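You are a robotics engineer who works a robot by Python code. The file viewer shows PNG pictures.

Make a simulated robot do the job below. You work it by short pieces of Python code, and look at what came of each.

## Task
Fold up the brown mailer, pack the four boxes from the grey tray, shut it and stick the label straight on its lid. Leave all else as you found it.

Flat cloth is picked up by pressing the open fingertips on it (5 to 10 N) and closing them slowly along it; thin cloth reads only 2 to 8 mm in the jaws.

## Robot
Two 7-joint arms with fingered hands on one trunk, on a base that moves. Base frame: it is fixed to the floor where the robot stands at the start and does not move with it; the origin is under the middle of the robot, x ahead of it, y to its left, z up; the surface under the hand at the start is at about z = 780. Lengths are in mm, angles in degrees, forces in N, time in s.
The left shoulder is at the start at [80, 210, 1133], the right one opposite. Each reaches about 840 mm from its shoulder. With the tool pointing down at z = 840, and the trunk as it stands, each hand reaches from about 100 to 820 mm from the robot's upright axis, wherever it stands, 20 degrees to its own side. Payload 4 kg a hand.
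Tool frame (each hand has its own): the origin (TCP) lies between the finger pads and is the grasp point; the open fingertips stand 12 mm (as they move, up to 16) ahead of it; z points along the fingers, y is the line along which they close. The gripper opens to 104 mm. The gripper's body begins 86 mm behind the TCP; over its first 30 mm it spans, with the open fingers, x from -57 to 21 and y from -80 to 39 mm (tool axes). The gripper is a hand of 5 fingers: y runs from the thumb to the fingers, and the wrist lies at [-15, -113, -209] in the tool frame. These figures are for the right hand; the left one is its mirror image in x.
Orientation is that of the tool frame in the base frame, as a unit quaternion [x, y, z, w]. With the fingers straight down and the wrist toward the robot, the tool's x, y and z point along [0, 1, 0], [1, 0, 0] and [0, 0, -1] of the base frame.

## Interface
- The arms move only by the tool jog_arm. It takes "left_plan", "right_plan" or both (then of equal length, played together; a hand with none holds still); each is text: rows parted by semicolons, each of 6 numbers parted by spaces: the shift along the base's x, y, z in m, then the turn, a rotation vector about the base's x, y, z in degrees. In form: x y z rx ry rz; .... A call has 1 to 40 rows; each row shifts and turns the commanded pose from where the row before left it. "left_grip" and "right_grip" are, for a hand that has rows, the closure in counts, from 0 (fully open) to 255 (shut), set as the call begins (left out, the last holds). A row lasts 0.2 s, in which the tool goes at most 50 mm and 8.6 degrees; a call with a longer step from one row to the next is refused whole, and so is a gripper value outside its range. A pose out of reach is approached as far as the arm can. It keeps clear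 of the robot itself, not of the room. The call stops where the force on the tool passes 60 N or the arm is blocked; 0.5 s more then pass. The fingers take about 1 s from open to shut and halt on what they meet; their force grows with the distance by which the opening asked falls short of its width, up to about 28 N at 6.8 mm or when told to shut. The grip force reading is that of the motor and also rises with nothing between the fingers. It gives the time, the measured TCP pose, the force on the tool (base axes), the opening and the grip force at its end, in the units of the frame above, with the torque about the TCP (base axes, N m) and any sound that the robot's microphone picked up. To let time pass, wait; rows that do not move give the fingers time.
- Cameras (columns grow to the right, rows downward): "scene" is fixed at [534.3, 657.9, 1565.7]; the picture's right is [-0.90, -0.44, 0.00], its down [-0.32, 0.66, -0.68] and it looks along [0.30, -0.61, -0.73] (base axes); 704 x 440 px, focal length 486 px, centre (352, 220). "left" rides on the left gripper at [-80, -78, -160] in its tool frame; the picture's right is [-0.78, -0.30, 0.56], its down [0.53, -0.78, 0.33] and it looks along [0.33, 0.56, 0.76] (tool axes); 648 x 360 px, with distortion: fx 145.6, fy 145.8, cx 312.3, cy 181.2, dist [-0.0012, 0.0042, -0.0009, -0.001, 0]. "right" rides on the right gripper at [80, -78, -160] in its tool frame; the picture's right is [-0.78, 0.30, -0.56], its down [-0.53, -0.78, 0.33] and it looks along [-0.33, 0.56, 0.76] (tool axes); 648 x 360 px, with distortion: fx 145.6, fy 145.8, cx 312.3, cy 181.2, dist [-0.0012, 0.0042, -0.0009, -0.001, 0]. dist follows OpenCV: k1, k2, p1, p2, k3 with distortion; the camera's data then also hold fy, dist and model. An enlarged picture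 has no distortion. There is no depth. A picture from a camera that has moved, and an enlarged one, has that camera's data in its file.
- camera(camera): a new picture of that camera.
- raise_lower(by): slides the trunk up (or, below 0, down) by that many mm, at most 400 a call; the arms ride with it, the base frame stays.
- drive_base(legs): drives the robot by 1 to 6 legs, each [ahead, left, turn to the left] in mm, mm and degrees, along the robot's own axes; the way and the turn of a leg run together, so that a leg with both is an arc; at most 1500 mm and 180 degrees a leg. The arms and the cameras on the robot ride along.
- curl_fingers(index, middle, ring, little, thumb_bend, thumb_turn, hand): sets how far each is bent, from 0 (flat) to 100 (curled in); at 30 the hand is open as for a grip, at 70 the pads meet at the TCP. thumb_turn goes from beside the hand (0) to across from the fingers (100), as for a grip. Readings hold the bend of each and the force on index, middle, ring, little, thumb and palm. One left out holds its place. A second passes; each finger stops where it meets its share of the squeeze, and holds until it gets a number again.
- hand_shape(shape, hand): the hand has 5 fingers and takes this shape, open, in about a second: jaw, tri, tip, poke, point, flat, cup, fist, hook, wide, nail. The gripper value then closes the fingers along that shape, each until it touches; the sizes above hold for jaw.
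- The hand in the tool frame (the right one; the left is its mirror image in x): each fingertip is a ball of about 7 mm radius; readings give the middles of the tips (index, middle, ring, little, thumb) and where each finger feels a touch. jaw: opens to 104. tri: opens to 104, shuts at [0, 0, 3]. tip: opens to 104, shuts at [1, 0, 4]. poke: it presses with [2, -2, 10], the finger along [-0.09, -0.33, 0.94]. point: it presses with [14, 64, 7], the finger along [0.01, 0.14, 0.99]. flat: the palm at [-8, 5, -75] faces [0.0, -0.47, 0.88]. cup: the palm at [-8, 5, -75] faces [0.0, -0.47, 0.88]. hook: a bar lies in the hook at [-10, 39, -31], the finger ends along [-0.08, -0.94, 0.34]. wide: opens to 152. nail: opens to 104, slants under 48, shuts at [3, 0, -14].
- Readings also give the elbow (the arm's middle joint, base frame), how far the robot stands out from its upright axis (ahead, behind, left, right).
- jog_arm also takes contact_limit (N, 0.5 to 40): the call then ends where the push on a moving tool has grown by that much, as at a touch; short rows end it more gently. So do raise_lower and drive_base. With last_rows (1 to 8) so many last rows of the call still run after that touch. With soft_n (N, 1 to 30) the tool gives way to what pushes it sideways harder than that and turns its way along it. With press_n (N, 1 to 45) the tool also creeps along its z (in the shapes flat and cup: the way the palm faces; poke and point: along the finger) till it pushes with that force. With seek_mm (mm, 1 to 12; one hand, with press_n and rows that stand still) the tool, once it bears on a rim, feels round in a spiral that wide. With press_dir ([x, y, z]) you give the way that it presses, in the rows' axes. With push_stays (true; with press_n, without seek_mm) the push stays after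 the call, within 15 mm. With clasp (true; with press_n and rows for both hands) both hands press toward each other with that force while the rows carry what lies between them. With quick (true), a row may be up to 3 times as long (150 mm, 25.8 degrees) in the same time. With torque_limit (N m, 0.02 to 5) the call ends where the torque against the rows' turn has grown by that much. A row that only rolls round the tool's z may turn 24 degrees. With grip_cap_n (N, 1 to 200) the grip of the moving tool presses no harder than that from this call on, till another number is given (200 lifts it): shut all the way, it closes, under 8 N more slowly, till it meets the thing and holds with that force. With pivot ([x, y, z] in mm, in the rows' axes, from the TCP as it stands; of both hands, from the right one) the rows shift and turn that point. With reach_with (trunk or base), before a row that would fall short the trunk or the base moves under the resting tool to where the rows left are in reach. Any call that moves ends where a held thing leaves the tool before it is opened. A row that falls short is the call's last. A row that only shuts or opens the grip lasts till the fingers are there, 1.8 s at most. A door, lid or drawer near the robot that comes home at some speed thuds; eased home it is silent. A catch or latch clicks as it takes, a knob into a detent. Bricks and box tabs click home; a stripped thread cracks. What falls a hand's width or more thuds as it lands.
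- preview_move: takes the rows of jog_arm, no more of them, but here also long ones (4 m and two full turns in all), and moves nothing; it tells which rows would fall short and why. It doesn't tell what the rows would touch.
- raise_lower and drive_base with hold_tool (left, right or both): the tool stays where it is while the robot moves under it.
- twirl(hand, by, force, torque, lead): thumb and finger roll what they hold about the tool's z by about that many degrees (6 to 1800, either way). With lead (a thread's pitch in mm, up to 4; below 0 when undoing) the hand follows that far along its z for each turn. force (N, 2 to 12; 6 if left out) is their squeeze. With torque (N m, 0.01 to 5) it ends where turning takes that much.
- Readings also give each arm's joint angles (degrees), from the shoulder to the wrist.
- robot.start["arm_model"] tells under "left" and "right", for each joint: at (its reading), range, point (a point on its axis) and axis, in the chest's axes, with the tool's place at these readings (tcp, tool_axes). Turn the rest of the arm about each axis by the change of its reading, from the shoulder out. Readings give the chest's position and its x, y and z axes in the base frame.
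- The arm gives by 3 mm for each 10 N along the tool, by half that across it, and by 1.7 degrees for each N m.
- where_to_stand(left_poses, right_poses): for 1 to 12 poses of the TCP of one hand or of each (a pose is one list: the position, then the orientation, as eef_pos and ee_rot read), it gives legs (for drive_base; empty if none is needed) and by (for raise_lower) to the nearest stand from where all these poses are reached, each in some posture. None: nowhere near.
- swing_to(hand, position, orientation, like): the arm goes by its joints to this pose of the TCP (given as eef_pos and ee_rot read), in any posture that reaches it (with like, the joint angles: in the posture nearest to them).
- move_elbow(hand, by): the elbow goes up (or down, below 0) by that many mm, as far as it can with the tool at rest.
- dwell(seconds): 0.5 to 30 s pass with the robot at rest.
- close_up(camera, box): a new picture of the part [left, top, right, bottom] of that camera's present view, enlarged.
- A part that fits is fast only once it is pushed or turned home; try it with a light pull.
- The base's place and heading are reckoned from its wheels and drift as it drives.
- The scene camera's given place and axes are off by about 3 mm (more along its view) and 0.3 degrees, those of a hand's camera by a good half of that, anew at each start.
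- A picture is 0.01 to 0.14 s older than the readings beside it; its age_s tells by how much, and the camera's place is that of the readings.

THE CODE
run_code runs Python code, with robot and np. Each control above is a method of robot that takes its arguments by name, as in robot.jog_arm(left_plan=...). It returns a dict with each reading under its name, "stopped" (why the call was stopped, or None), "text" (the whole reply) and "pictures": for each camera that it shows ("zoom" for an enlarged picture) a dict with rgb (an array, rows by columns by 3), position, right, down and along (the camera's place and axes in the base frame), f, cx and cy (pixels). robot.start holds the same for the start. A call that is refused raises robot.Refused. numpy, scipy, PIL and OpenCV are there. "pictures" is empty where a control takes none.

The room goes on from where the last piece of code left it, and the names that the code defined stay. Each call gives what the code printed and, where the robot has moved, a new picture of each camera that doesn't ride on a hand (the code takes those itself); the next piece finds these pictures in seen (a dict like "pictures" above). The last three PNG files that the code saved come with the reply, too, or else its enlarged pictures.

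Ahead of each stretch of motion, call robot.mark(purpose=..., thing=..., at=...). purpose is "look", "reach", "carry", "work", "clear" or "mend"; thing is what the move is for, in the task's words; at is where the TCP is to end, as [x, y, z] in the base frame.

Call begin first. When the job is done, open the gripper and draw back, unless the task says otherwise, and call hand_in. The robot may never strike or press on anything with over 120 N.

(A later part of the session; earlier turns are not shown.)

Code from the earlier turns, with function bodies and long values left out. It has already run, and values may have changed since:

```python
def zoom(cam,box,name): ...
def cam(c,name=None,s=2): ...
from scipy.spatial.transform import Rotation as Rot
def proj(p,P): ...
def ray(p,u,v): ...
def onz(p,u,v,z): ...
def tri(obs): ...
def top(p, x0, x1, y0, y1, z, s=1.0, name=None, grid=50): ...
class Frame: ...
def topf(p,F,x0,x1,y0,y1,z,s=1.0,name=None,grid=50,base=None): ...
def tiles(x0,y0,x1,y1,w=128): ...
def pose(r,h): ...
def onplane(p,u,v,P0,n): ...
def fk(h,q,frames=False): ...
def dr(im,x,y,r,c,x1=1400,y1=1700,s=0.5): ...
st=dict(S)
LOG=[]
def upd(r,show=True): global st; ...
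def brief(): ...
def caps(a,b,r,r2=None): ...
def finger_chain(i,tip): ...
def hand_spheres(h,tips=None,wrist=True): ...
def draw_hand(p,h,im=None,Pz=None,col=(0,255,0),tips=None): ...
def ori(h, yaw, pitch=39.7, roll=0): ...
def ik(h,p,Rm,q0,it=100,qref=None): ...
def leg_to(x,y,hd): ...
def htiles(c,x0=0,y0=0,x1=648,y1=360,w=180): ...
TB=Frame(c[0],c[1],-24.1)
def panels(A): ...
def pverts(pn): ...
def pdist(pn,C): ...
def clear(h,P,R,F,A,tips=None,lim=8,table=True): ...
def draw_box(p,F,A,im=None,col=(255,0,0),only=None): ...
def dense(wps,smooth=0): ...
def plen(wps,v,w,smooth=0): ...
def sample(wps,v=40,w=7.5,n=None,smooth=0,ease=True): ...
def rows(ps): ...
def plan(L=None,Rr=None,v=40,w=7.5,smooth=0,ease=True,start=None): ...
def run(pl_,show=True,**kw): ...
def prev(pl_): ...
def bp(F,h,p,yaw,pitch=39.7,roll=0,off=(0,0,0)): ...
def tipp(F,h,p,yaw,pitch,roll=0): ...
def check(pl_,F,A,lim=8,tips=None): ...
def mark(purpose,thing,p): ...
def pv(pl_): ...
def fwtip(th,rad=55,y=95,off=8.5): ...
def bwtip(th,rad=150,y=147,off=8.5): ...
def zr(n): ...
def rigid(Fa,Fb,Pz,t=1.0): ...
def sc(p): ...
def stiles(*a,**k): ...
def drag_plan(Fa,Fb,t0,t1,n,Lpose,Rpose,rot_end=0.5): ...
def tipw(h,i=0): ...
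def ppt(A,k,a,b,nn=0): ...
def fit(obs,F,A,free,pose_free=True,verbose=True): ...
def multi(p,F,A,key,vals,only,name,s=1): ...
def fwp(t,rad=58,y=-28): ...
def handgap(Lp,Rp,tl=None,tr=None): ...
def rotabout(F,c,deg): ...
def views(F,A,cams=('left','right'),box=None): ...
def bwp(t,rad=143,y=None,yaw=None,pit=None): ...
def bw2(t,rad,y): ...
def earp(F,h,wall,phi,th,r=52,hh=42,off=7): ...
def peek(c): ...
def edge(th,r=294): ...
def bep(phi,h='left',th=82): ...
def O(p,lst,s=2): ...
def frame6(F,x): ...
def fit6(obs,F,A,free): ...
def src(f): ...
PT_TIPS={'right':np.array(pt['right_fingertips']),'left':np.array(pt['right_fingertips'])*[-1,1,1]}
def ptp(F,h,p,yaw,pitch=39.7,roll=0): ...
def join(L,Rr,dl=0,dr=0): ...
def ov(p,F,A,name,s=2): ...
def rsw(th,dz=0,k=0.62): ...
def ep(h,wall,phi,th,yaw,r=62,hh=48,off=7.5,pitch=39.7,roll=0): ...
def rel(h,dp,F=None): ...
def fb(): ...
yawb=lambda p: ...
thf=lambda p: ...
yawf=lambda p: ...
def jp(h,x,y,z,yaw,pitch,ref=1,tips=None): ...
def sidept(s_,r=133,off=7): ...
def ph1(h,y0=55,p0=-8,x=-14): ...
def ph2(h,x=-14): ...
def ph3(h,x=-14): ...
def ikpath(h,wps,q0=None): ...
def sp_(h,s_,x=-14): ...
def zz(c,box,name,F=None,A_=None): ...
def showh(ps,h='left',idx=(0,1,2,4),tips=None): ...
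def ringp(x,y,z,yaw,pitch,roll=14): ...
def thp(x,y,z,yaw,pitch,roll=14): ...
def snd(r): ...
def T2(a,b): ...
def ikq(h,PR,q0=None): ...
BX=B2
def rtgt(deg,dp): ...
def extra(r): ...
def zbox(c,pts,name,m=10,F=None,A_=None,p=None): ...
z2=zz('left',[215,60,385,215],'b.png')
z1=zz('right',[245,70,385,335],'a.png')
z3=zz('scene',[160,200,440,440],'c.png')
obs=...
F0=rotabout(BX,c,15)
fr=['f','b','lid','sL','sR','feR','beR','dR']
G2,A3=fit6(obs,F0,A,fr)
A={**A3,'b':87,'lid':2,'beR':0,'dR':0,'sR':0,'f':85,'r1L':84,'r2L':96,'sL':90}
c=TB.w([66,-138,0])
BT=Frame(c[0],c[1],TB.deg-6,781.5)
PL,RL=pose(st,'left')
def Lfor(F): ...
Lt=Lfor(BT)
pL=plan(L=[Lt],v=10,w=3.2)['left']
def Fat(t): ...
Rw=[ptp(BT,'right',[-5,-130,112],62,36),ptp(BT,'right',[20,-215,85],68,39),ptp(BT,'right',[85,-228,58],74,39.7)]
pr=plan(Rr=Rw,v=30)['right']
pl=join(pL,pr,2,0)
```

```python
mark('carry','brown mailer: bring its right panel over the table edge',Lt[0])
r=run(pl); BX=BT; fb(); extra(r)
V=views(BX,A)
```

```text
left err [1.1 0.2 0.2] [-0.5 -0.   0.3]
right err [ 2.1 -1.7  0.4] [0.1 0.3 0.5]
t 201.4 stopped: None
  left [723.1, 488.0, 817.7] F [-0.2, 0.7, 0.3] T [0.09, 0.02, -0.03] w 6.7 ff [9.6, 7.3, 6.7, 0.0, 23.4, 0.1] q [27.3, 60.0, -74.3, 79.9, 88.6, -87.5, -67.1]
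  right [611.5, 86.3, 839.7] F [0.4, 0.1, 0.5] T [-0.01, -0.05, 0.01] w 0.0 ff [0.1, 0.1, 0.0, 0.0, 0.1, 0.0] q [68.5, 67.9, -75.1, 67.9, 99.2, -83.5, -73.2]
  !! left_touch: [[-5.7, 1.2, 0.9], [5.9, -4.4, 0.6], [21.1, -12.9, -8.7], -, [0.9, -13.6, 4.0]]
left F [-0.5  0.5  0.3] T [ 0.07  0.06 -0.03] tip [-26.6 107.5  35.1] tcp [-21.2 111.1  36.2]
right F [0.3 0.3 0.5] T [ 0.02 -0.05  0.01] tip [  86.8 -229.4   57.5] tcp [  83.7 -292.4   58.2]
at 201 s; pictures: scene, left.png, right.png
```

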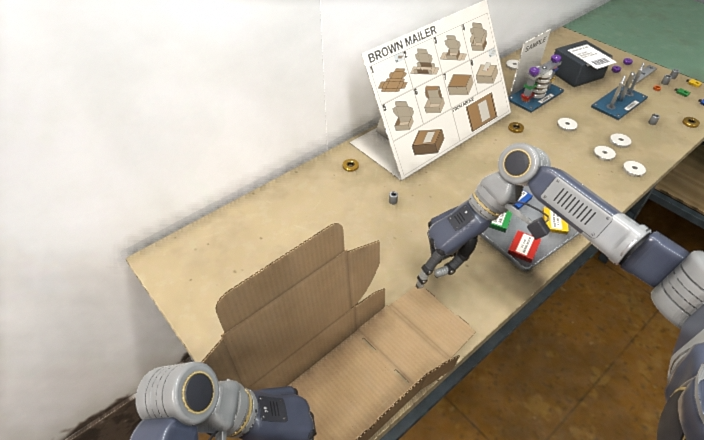

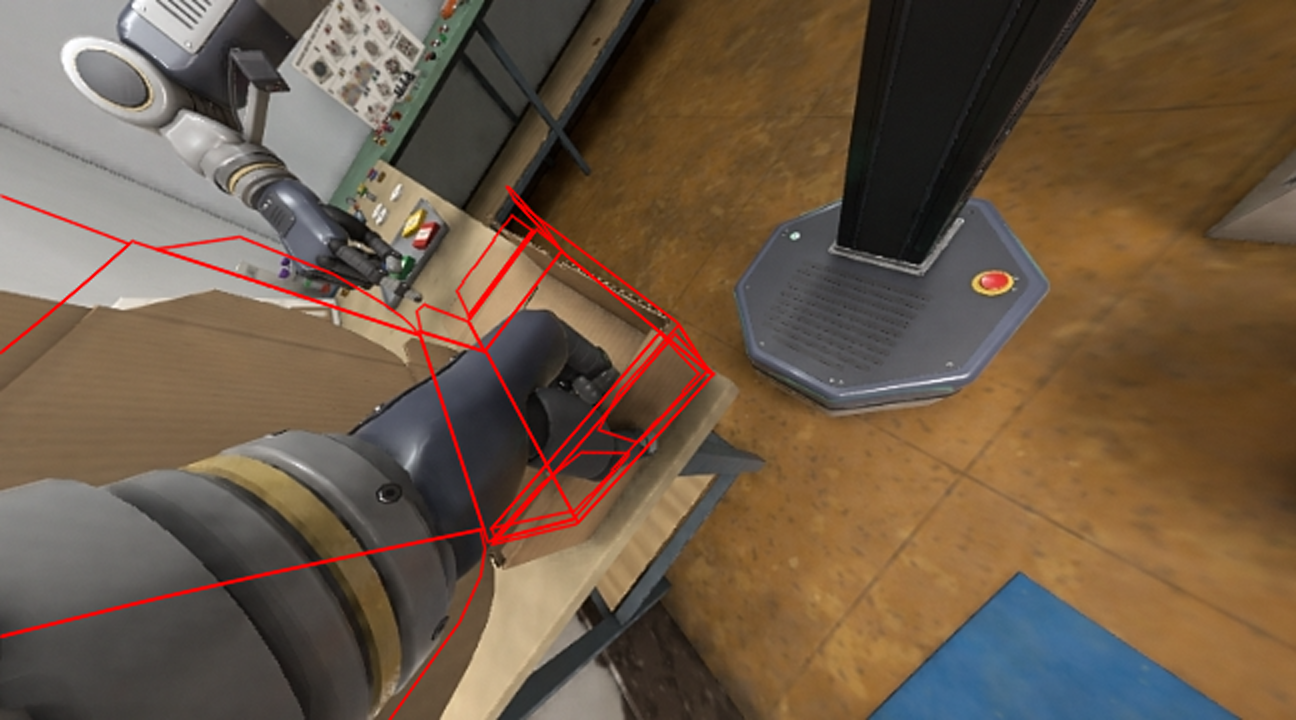

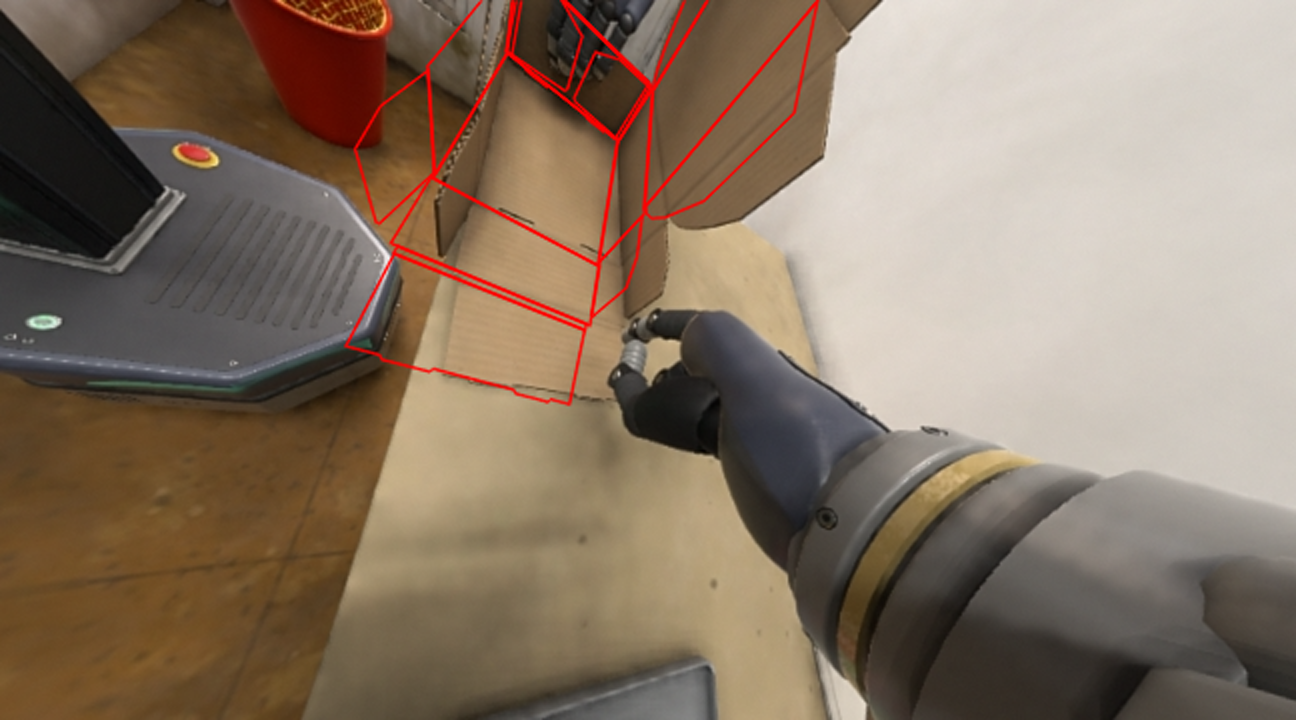

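```python
mark('clear','brown mailer: let go of the left wall',pose(st,'left')[0])
r=upd(robot.hand_shape(shape='jaw',hand='left')); extra(r)
z1=zz('right',[205,0,345,210],'a.png'); z3=zz('scene',[200,210,490,440],'c.png'); z2=zz('left',[225,95,375,295],'b.png')
```

```text
t 202.3 stopped: None
  left [722.4, 487.4, 816.6] F [-0.7, -0.1, 0.1] T [-0.02, -0.05, 0.0] w 96.6 ff [0.0, 0.1, 0.1, 0.0, 0.0, 0.0] q [27.3, 60.0, -74.4, 79.9, 88.6, -87.5, -67.1]
  right [611.3, 86.6, 839.6] F [0.2, 0.0, 0.0] T [0.01, -0.01, -0.01] w 0.0 ff [0.1, 0.1, 0.0, 0.0, 0.0, 0.0] q [68.6, 67.9, -75.2, 68.0, 99.1, -83.4, -73.1]
at 203 s; pictures: scene, a.png, c.png, b.png
```

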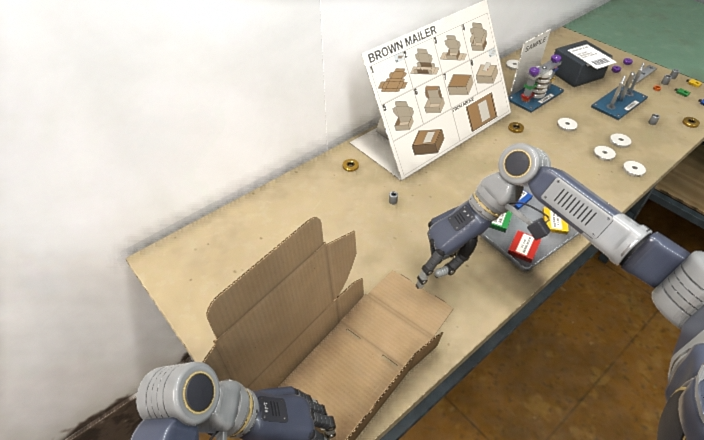

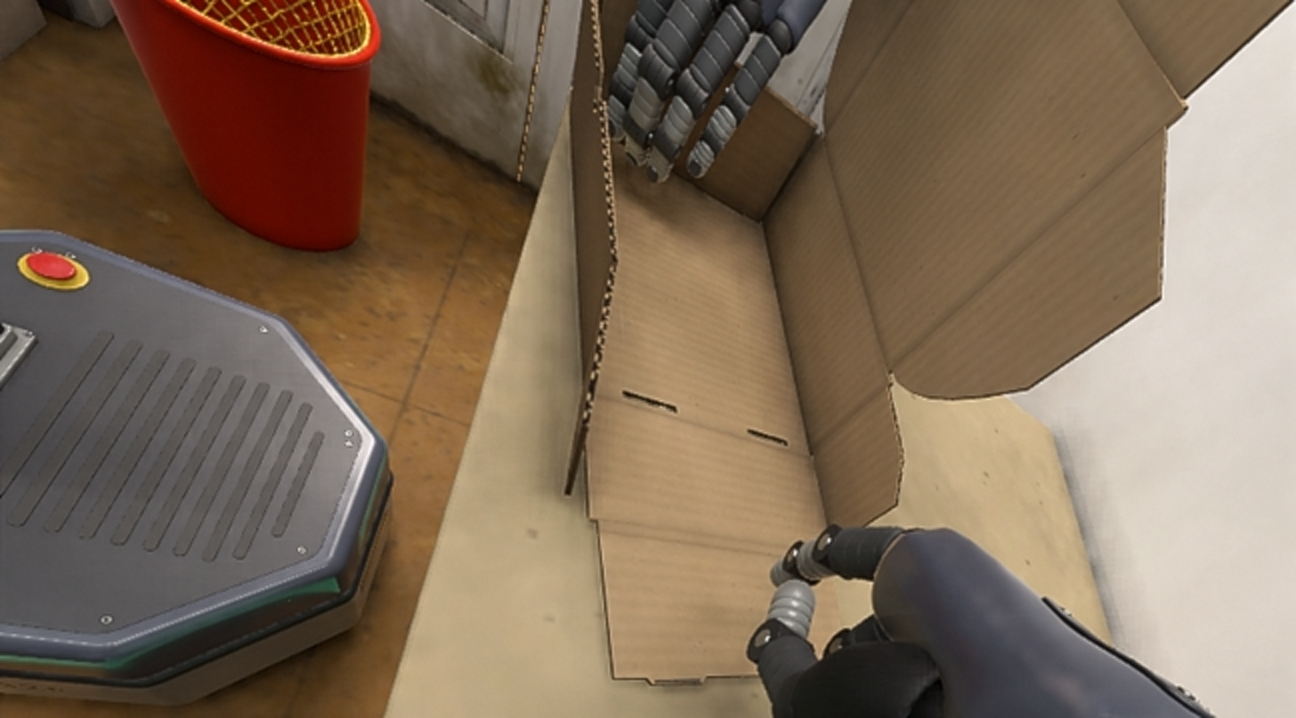

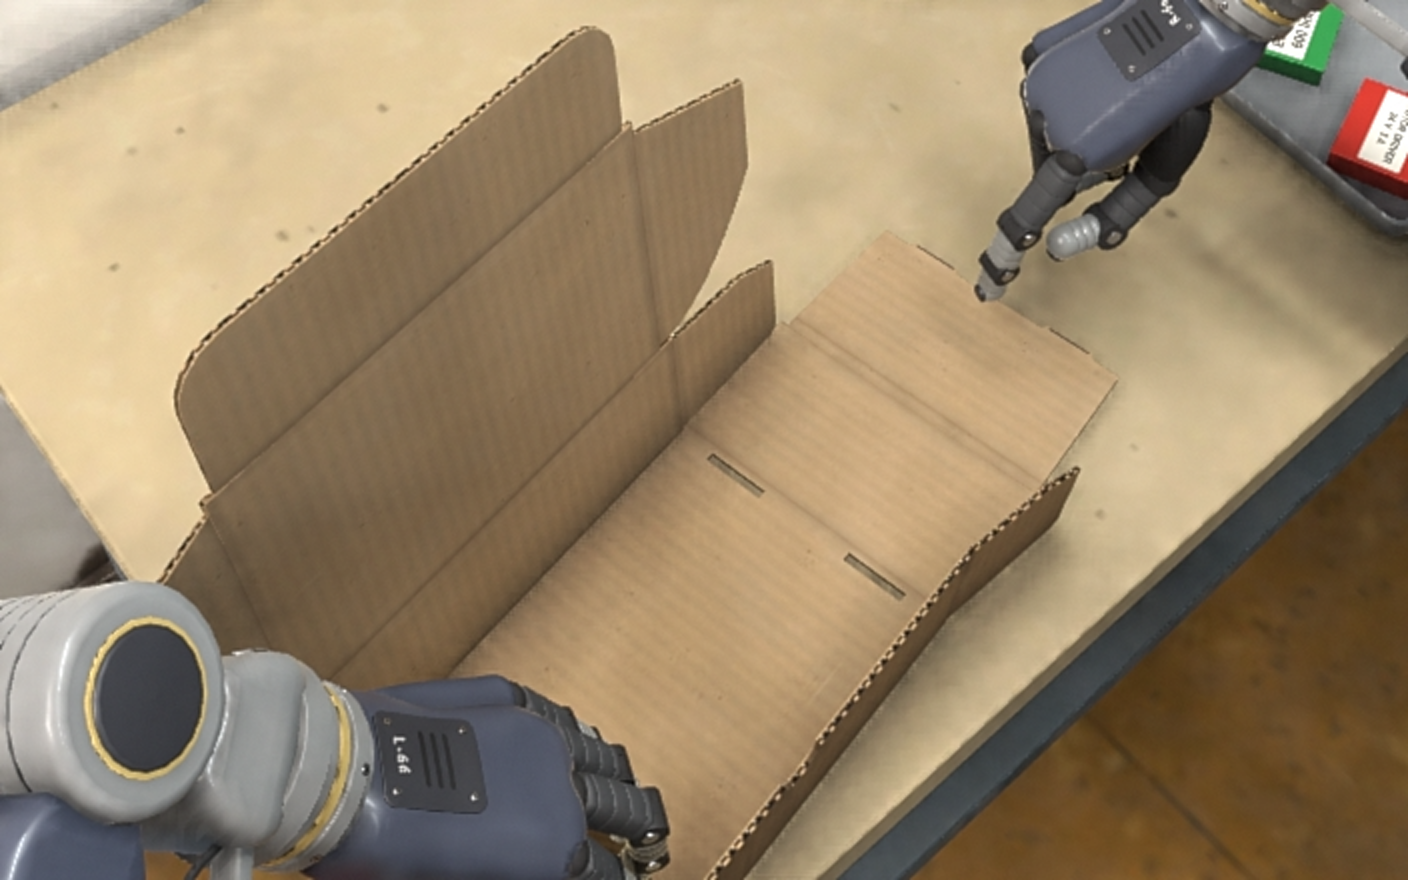

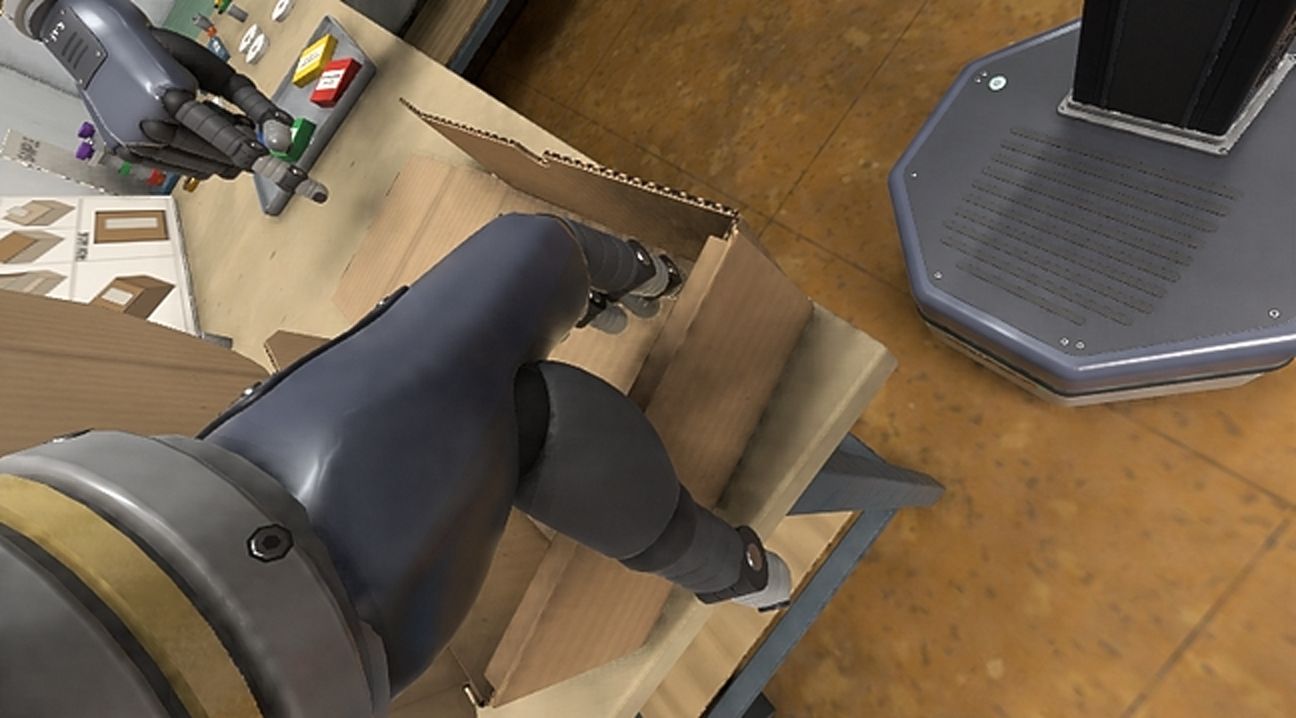

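```python
obs=O(z1,[(650,402,'base',-40.5,-112),(768,437,'base',40.5,-112),(612,678,'inR',72.7,-71),(589,517,'sR',75.3,-78),(897,505,'beR',72,58),(1185,105,'lid',150,-107.5),(1161,299,'dR',65.5,120),(1030,389,'dR',65.5,65),(569,494,'feR',71,4),(762,220,'inL',72.7,71),(817,125,'inL',0,73.5)])
obs+=O(z2,[(401,100,'feR',72,58),(812,302,'sL',0,-78),(738,214,'f',75.3,115.5),(333,298,'inR',72.7,71),(493,707,'sL',75.3,78),(645,649,'sL',0,78),(711,237,'inL',0,-73.5)])
obs+=O(sc(z3),[(735,475,'base',40.5,-112),(875,576,'base',-40.5,-112),(887,230,'inR',72.7,71),(1118,379,'inR',72.7,-71),(771,260,'beR',72,58),(628,124,'lid',150,-107.5),(202,503,'lid',150,107.5),(740,80,'dR',65.5,120),(1078,468,'feR',72,58)])
F0=rotabout(BT,BT.w([-20,115,0]),16)
B2,A4=fit(obs,F0,A,['f','b','lid','sL','feR','beR','dR'])
print(TB.l(B2.o),B2.deg-TB.deg,[B2.l(tipw('left',i)).round() for i in range(5)],B2.l(tipw('right')))
ov(z1,B2,A4,'a.png');ov(z2,B2,A4,'b.png')
z3=zbox('right',[B2.w(x) for x in([-20,112,0],[75,112,0],[-20,112,20],[75,112,20])],'c.png',4)
```

```text
shift [-0.4 -4.5 -0.1] {'f': np.float64(83.7), 'b': np.float64(81.3), 'lid': np.float64(7.6), 'sL': np.float64(88.3), 'feR': np.float64(-8.0), 'beR': np.float64(4.3), 'dR': np.float64(2.0)} res mm [-0.4  0.4 -0.6  1.  -0.5  1.6 -0.9  1.1  0.7 -0.6  2.5  0.5  1.6 -1.2
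 -0.1  1.2 -0.3  1.5 -1.6 -0.9 -0.8 -1.1  0.6  0.8 -1.5  2.2 -2.2 -1.
 -2.6 -0.1 -1.7  0.3 -4.1 -1.8 -0.7  1.1 -0.4  2.4 -1.1  2.6 -1.1  1.8
  0.2  1.  -0.6  1.5  0.   1.  -0.9  1.9 -0.6  1.7 -0.3  0.8]
[  98.227511   -135.82482449    0.        ] 9.877748332346018 [array([-59.,  72.,  28.]), array([-45.,  65.,  28.]), array([-33.,  53.,  30.]), array([-14.,  48.,  48.]), array([ 10., 162.,  38.])] [ -11.65595894 -240.79839488   58.83173531]
at 203 s; pictures: a.png, b.png, c.png
```

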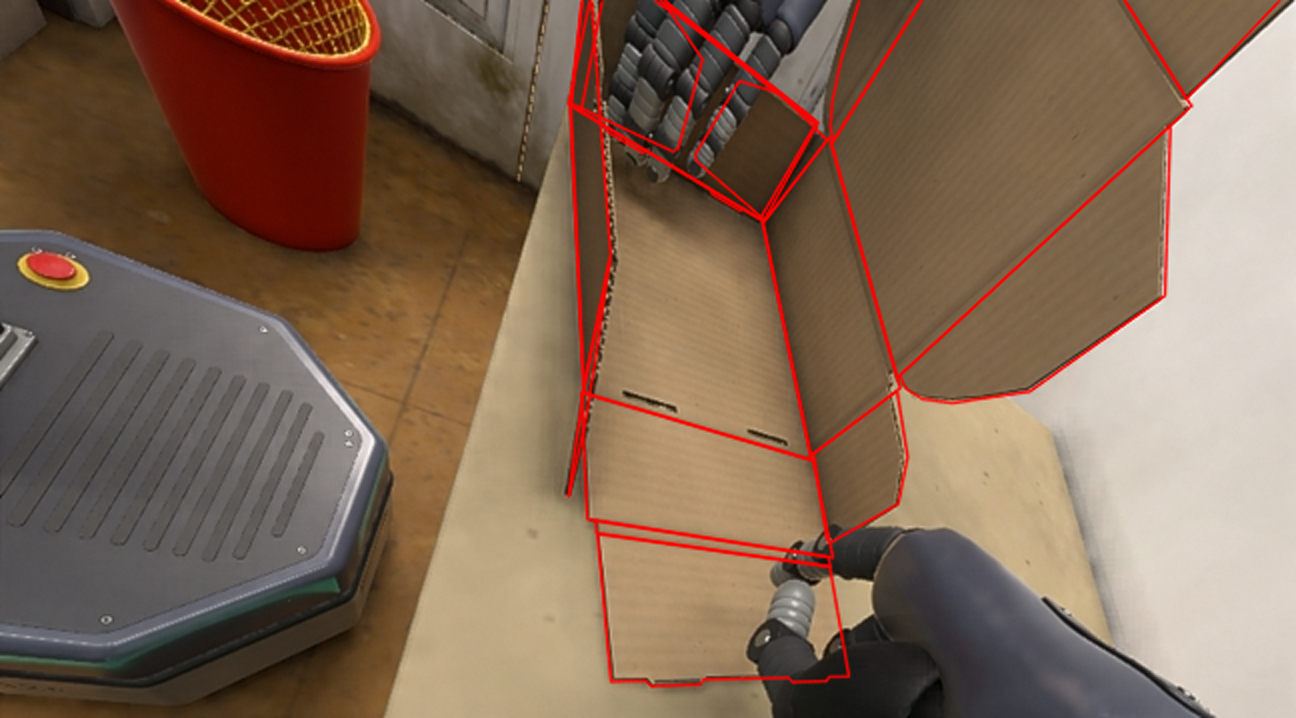

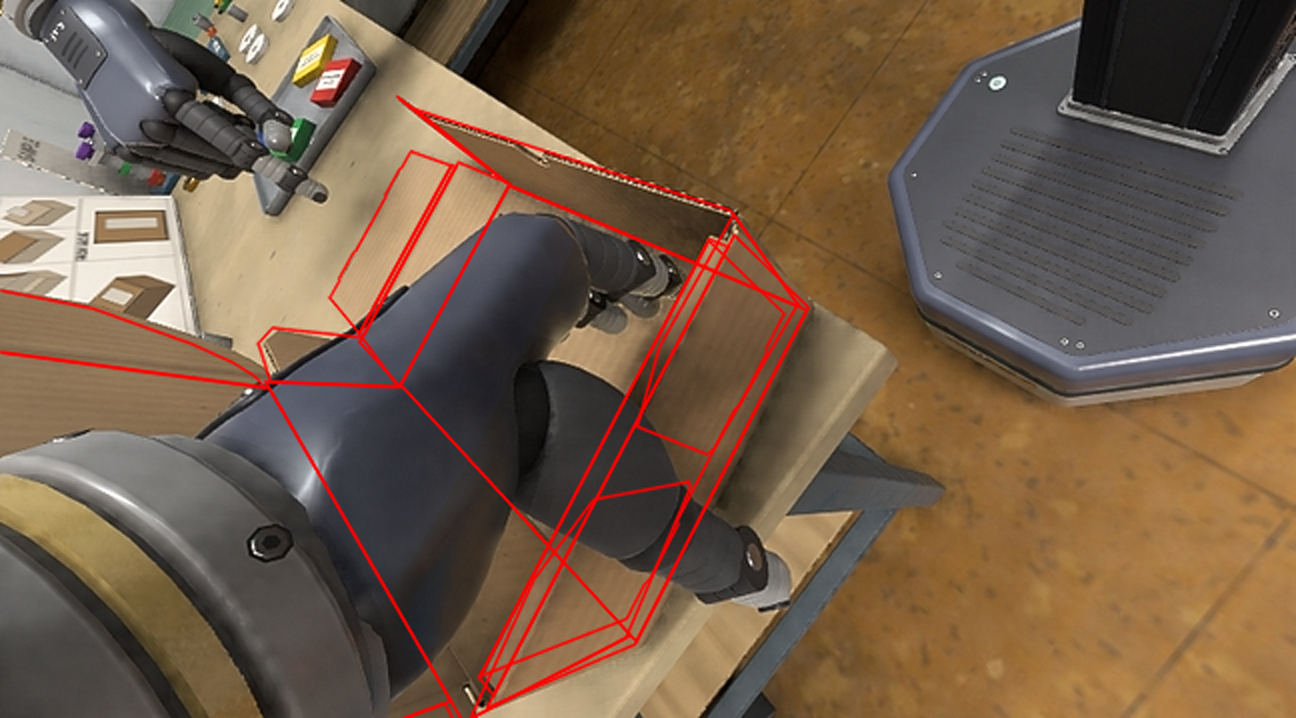

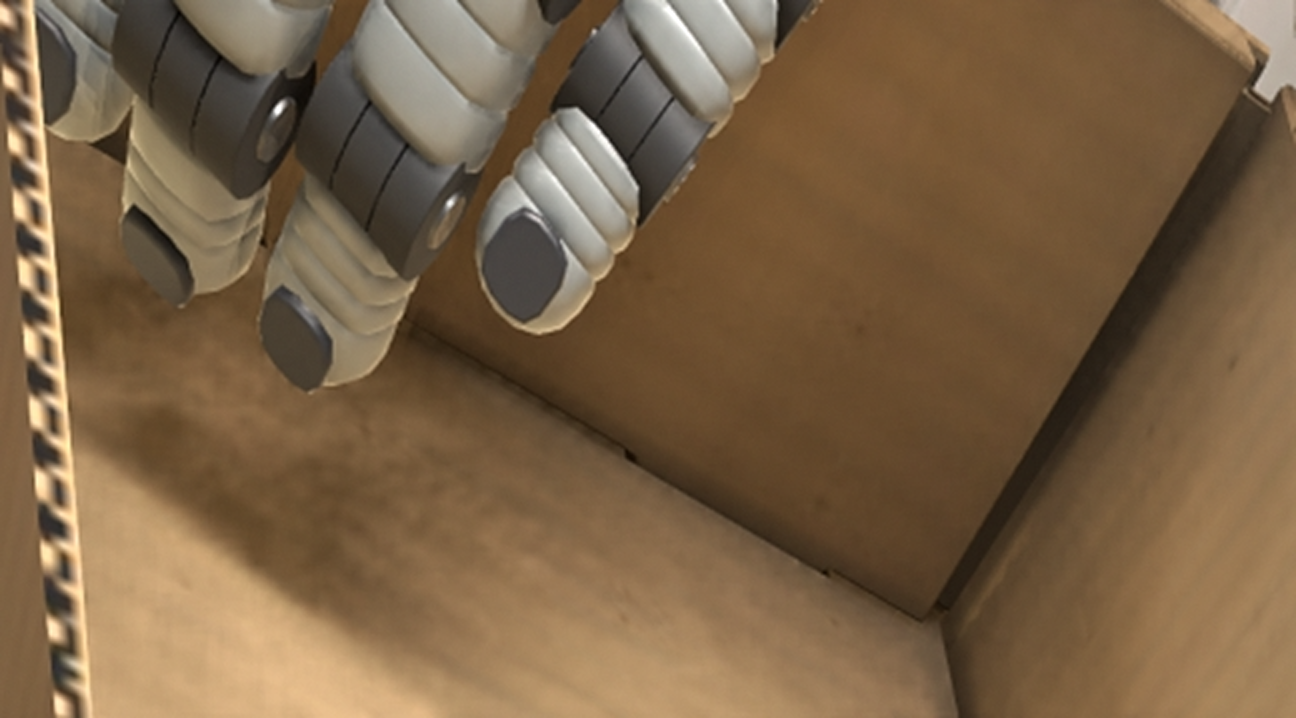

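```python
BX=B2; A={**A4,'b':84,'lid':4,'beR':2,'dR':0,'sL':89,'feL':90,'beL':90,'r1L':84,'r2L':96}
cc=BX.w([25,82,0]); Fs=[rotabout(BX,cc,-d) for d in(0,4,8,12,17.5)]
for F in Fs: F.o[2]=781.5
BT=Fs[-1]; print(TB.l(BT.o),BT.deg-TB.deg,[TB.l(BT.w(ppt(A,k,a,b))).round() for k,a,b in(('inR',72.7,-71),('sR',0,-78),('sL',0,-78))])
def epF(F,h,wall,phi,th,yaw,r=61,hh=48,off=7.5): return ptp(F,h,earp(F,h,wall,phi,th,r,hh,off),yaw)
Ra=[ptp(BX,'right',[70,-225,56],64),ptp(BX,'right',[98,-205,51],68),epF(BX,'right','b',2,84,70,off=14)]
Rb=[epF(F,'right','b',4,84,70+2*i) for i,F in enumerate(Fs)]
PL,RL=pose(st,'left')
La=[(PL+np.array([0,0,45.]),RL),bp(BT,'left',[-12,75,100],-92,40)]
Lb=[bp(BT,'left',[-8,42,80],-84,39.7),bp(BT,'left',[-5,35,32],-80,39.7)]
pa=plan(L=La,Rr=Ra,v=28)
pb=plan(L=Lb,Rr=Rb,v=11,w=3,start={'left':pa['left'][-1],'right':pa['right'][-1]})
print(len(pa['left']),len(pb['left']),pv({h:pa[h]+pb[h][1:] for h in pa}))
OPEN={'right':np.array([[6,59,3],[-11,59,4],[-28,60,0],[-43,57,-19],[0,-60,2.]])}; OPEN['left']=OPEN['right']*[-1,1,1]
SHUT={'right':np.array([[6,7,4],[-11,7,4],[-27,8,0],[-42,10,-12],[0,-8,3.]])}; SHUT['left']=SHUT['right']*[-1,1,1]
check({'left':pa['left']},BX,A,8,OPEN['left']); check({'right':pa['right']},BX,A,8,PT_TIPS['right'])
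n=len(pb['left'])
for i,(P_,R_) in enumerate(pb['left']):
    t=min(1,max(0,(i-0.5)/5)); print(i,BT.l(P_).round(),clear('left',P_,R_,Fs[int(round(4*i/(n-1)))],A,OPEN['left']*(1-t)+SHUT['left']*t,10))
```

```text
[  73.13440624 -128.71115097    1.5       ] -7.622251667653984 [array([ -34., -391.,    3.]), array([ -20., -236.,    3.]), array([12., -0.,  3.])]
8 12 every row is in reach
left 0 {'dL:wrist': 3.1}
left 1 {'dL:wrist': 7.4}
right 6 {'beR:i3': 7.2, 'beR:i2': 7.7}
right 7 {'beR:i3': 3.4, 'beR:i2': 2.9}
0 [-12.  75. 100.] {}
1 [-12.  71.  98.] {}
2 [-11.  64.  93.] {'sL:t3': 6.9, 'rimL:t3': 5.7, 'inL:t3': 5.7}
3 [-10.  56.  89.] {'rimL:t3': 8.9, 'inL:t3': 8.9}
4 [-9. 49. 84.] {}
5 [-8. 42. 79.] {}
6 [-7. 41. 71.] {}
7 [-7. 39. 62.] {}
8 [-6. 38. 54.] {}
9 [-6. 37. 45.] {}
10 [-5. 36. 36.] {}
11 [-5. 35. 32.] {}
at 203 s; pictures: scene
```

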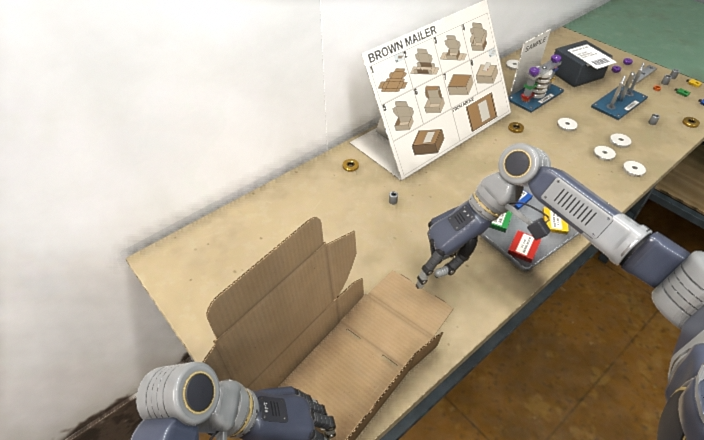

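```python
La=[(PL+np.array([0,0,48.])+BX.wv([-5,0,0]),RL),bp(BT,'left',[-14,68,106],-92,40)]
Lb=[bp(BT,'left',[-8,40,90],-84,39.7),bp(BT,'left',[-5,35,32],-80,39.7)]
pa=plan(L=La,Rr=Ra,v=28)
pb=plan(L=Lb,Rr=Rb,v=11,w=3,start={'left':pa['left'][-1],'right':pa['right'][-1]})
mark('reach','brown mailer: back right ear',Ra[-1][0])
r=run(pa,False); extra(r)
mark('work','brown mailer: swing its right panel over the table edge',Rb[-1][0])
if not r['stopped']:
    r=run(pb,left_grip=255); extra(r)
BX=BT; fb()
z1=zz('right',[190,20,345,250],'a.png',BX,A); z3=zz('scene',[230,230,520,440],'c.png'); V=views(BX,A,('left',))
```

```text
EXTRA ['stopped in row 1 (left hand): the held thing left the tool; the commanded pose is now the measured one']
left F [-0.1  0.5 -0.1] T [ 0.01 -0.04  0.  ] tip [-53.3  45.8  27.6] tcp [-30.4  99.1  35.1]
right F [-0.6  0.7 -0.8] T [-0.04  0.03  0.  ] tip [  87.1 -237.3   57.5] tcp [  85.8 -300.4   58.3]
at 203 s; pictures: scene, a.png, c.png, left.png
```

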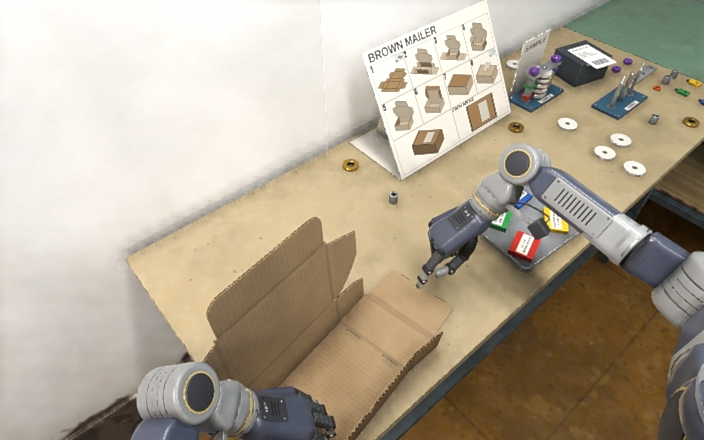

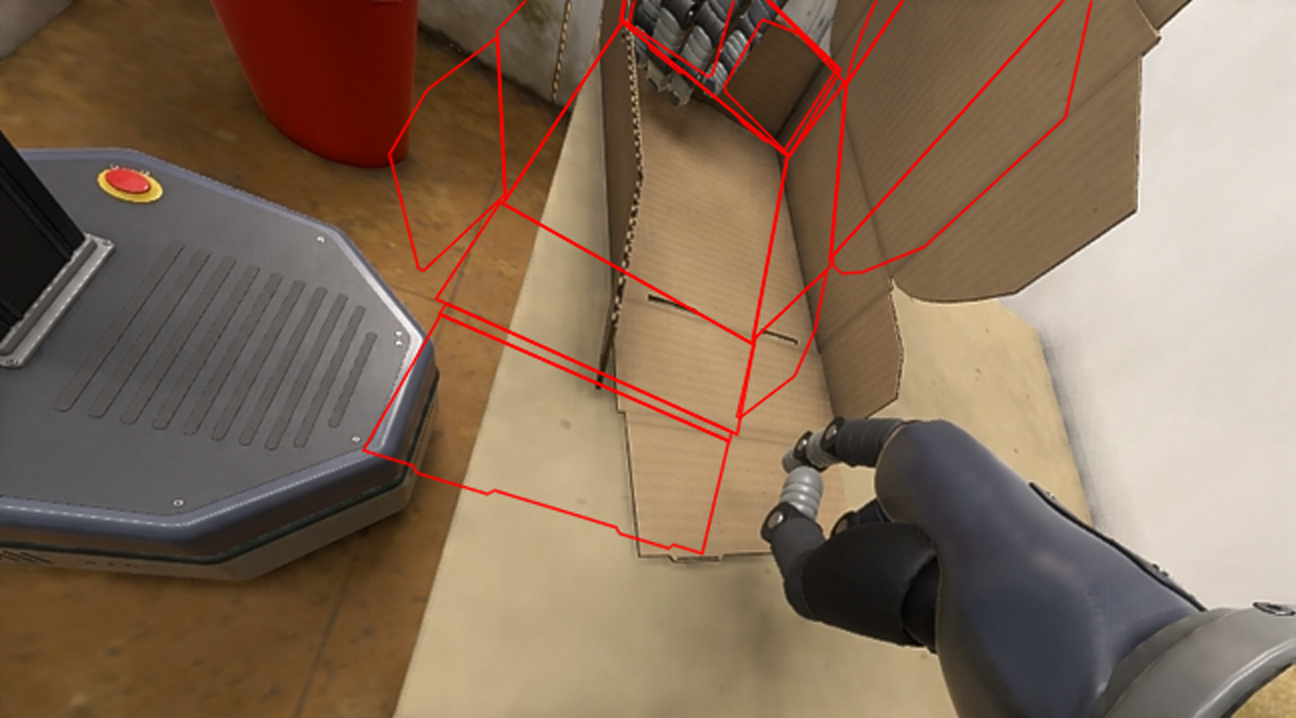

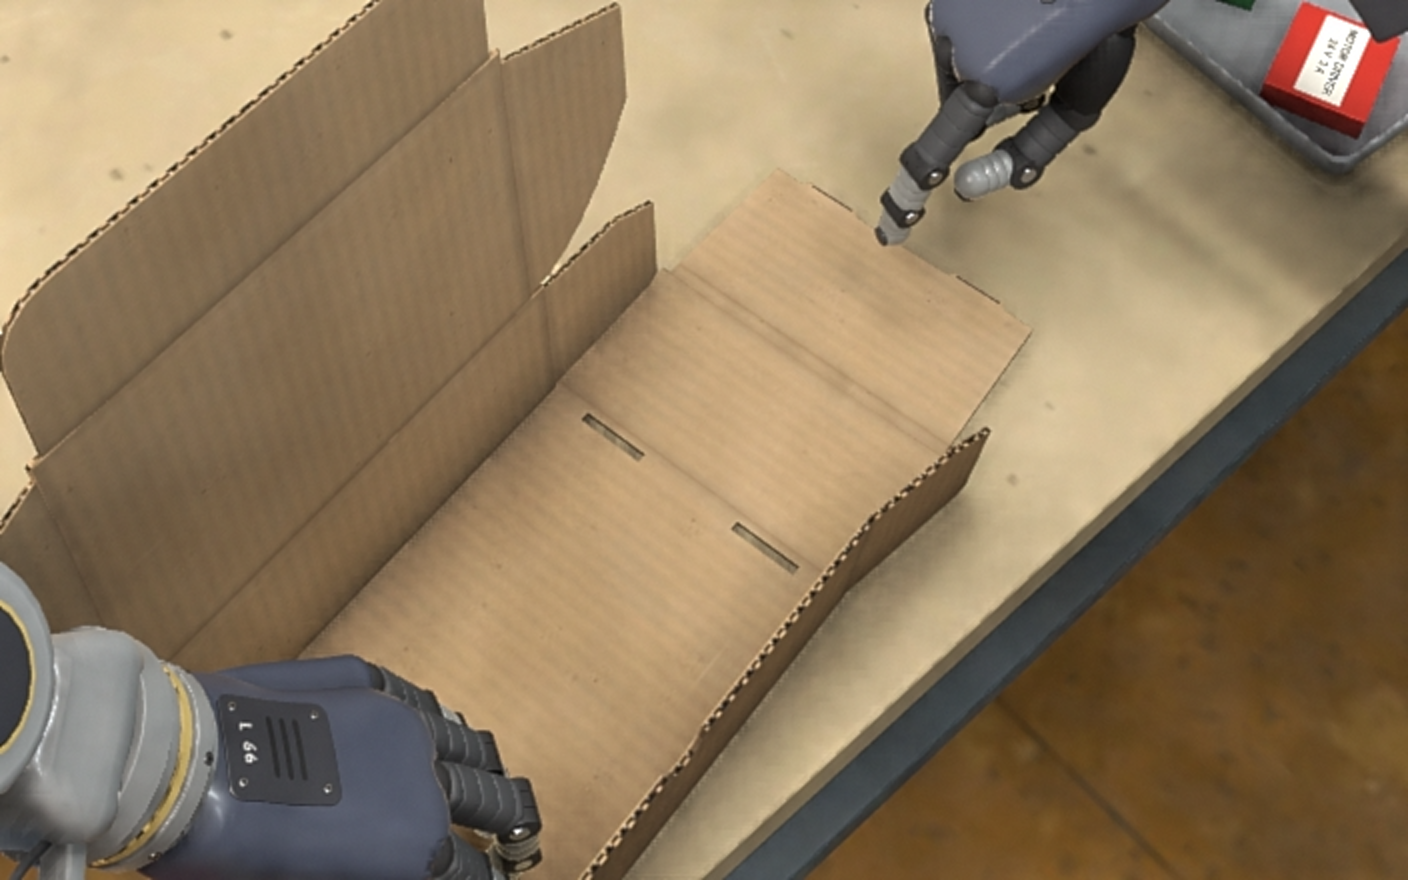

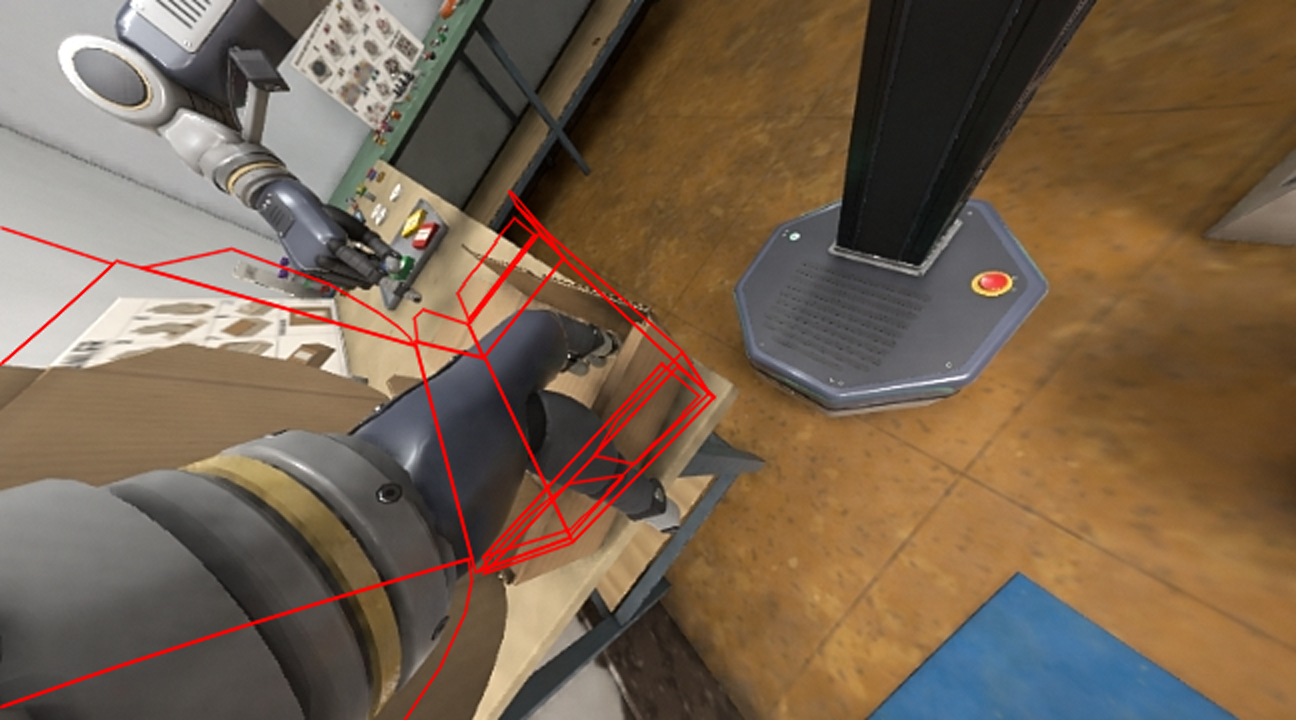

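```python
BX=B2
brief()
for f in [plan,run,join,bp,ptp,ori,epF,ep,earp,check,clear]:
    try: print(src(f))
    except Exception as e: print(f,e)
```

```text
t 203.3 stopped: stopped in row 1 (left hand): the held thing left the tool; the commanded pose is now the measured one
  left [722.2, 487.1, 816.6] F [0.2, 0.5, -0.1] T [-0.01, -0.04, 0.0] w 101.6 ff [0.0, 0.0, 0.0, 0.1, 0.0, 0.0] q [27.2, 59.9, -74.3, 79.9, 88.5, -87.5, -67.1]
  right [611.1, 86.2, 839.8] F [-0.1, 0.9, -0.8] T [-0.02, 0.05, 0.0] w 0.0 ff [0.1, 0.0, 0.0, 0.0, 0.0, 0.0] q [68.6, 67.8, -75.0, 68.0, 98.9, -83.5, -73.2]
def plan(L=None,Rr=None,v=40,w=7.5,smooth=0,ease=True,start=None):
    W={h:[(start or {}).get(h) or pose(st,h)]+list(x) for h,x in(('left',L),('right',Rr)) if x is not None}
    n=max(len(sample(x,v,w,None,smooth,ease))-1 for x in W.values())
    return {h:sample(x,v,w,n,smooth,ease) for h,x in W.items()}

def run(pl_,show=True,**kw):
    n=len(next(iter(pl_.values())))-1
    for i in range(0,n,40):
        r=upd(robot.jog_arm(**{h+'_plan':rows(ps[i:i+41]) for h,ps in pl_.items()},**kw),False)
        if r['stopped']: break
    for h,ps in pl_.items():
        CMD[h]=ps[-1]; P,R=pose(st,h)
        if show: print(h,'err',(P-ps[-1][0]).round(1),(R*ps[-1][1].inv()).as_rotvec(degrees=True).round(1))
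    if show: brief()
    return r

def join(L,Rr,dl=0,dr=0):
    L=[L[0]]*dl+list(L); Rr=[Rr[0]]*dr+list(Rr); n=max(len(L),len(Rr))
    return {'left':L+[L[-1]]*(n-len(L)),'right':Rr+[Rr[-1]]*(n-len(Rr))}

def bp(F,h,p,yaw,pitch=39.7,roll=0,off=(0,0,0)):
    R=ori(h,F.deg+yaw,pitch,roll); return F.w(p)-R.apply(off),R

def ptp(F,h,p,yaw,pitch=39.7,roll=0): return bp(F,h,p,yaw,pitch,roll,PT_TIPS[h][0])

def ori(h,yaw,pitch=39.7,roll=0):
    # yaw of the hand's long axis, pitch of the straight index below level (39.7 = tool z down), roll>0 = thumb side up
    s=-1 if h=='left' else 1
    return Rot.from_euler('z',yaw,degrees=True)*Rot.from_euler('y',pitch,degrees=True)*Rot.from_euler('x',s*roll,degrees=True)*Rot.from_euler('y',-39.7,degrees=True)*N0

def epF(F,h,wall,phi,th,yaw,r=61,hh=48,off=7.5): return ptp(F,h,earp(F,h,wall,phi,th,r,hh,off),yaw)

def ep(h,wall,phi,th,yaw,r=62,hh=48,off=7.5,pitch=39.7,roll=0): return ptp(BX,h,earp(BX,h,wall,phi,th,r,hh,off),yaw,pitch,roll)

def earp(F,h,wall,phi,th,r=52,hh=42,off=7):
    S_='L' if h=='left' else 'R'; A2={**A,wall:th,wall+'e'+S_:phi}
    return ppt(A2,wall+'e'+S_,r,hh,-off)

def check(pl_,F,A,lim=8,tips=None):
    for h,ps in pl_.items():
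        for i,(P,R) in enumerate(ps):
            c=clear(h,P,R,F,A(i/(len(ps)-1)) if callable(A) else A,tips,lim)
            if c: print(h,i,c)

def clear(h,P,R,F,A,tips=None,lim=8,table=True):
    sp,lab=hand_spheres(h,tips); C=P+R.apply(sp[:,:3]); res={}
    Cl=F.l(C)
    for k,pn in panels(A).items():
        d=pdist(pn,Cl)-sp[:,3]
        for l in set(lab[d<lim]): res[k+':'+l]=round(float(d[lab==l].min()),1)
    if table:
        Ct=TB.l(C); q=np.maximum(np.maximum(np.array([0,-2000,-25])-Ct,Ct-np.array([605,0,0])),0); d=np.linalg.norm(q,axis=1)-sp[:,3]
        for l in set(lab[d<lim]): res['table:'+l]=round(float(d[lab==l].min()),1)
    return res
at 203 s; pictures: none, as the robot has not moved
```

```python
print(A)
for nm,W in (('La',La),('Lb',Lb),('Ra',Ra),('Rb',Rb)):
    print(nm)
    for P,R in W: print('  ',B2.l(P).round(0),R.as_rotvec(degrees=True).round(0))
print([ (TB.l(F.w([0,0,0])).round(0), round(F.deg-TB.deg,1)) for F in Fs])
views(BX,A)
```

```text
{'f': np.float64(83.66683841093382), 'b': 84, 'lid': 4, 'tuck': 8, 'feL': 90, 'feR': np.float64(-7.98147923700891), 'beL': 90, 'beR': 2, 'dL': 6.785781477365539, 'dR': 0, 'sL': 89, 'sR': 0, 'r1L': 84, 'r2L': 96, 'r1R': 0.0, 'r2R': 0.0}
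La
   [-28. 115.  85.] [-160.   73.    0.]
   [-16.  80. 107.] [-172.   52.   -0.]
Lb
   [-19.  52.  91.] [175. -40.   0.]
   [-18.  46.  33.] [177. -34.  -0.]
Ra
   [  55. -287.   56.] [ -62. -169.    0.]
   [  87. -268.   51.] [ -56. -171.    0.]
   [  85. -240.   47.] [ 53. 172.   0.]
Rb
   [  76. -240.   50.] [ 53. 172.   0.]
   [  56. -244.   50.] [ -56. -171.    0.]
   [  35. -245.   50.] [ -59. -170.   -0.]
   [  15. -246.   50.] [ -62. -169.    0.]
   [ -15. -244.   50.] [ 67. 167.   0.]
[(array([  98., -136.,    2.]), np.float64(9.9)), (array([  92., -135.,    2.]), np.float64(5.9)), (array([  86., -134.,    2.]), np.float64(1.9)), (array([  81., -132.,    2.]), np.float64(-2.1)), (array([  73., -129.,    2.]), np.float64(-7.6))]
at 203 s; pictures: left.png, right.png
```

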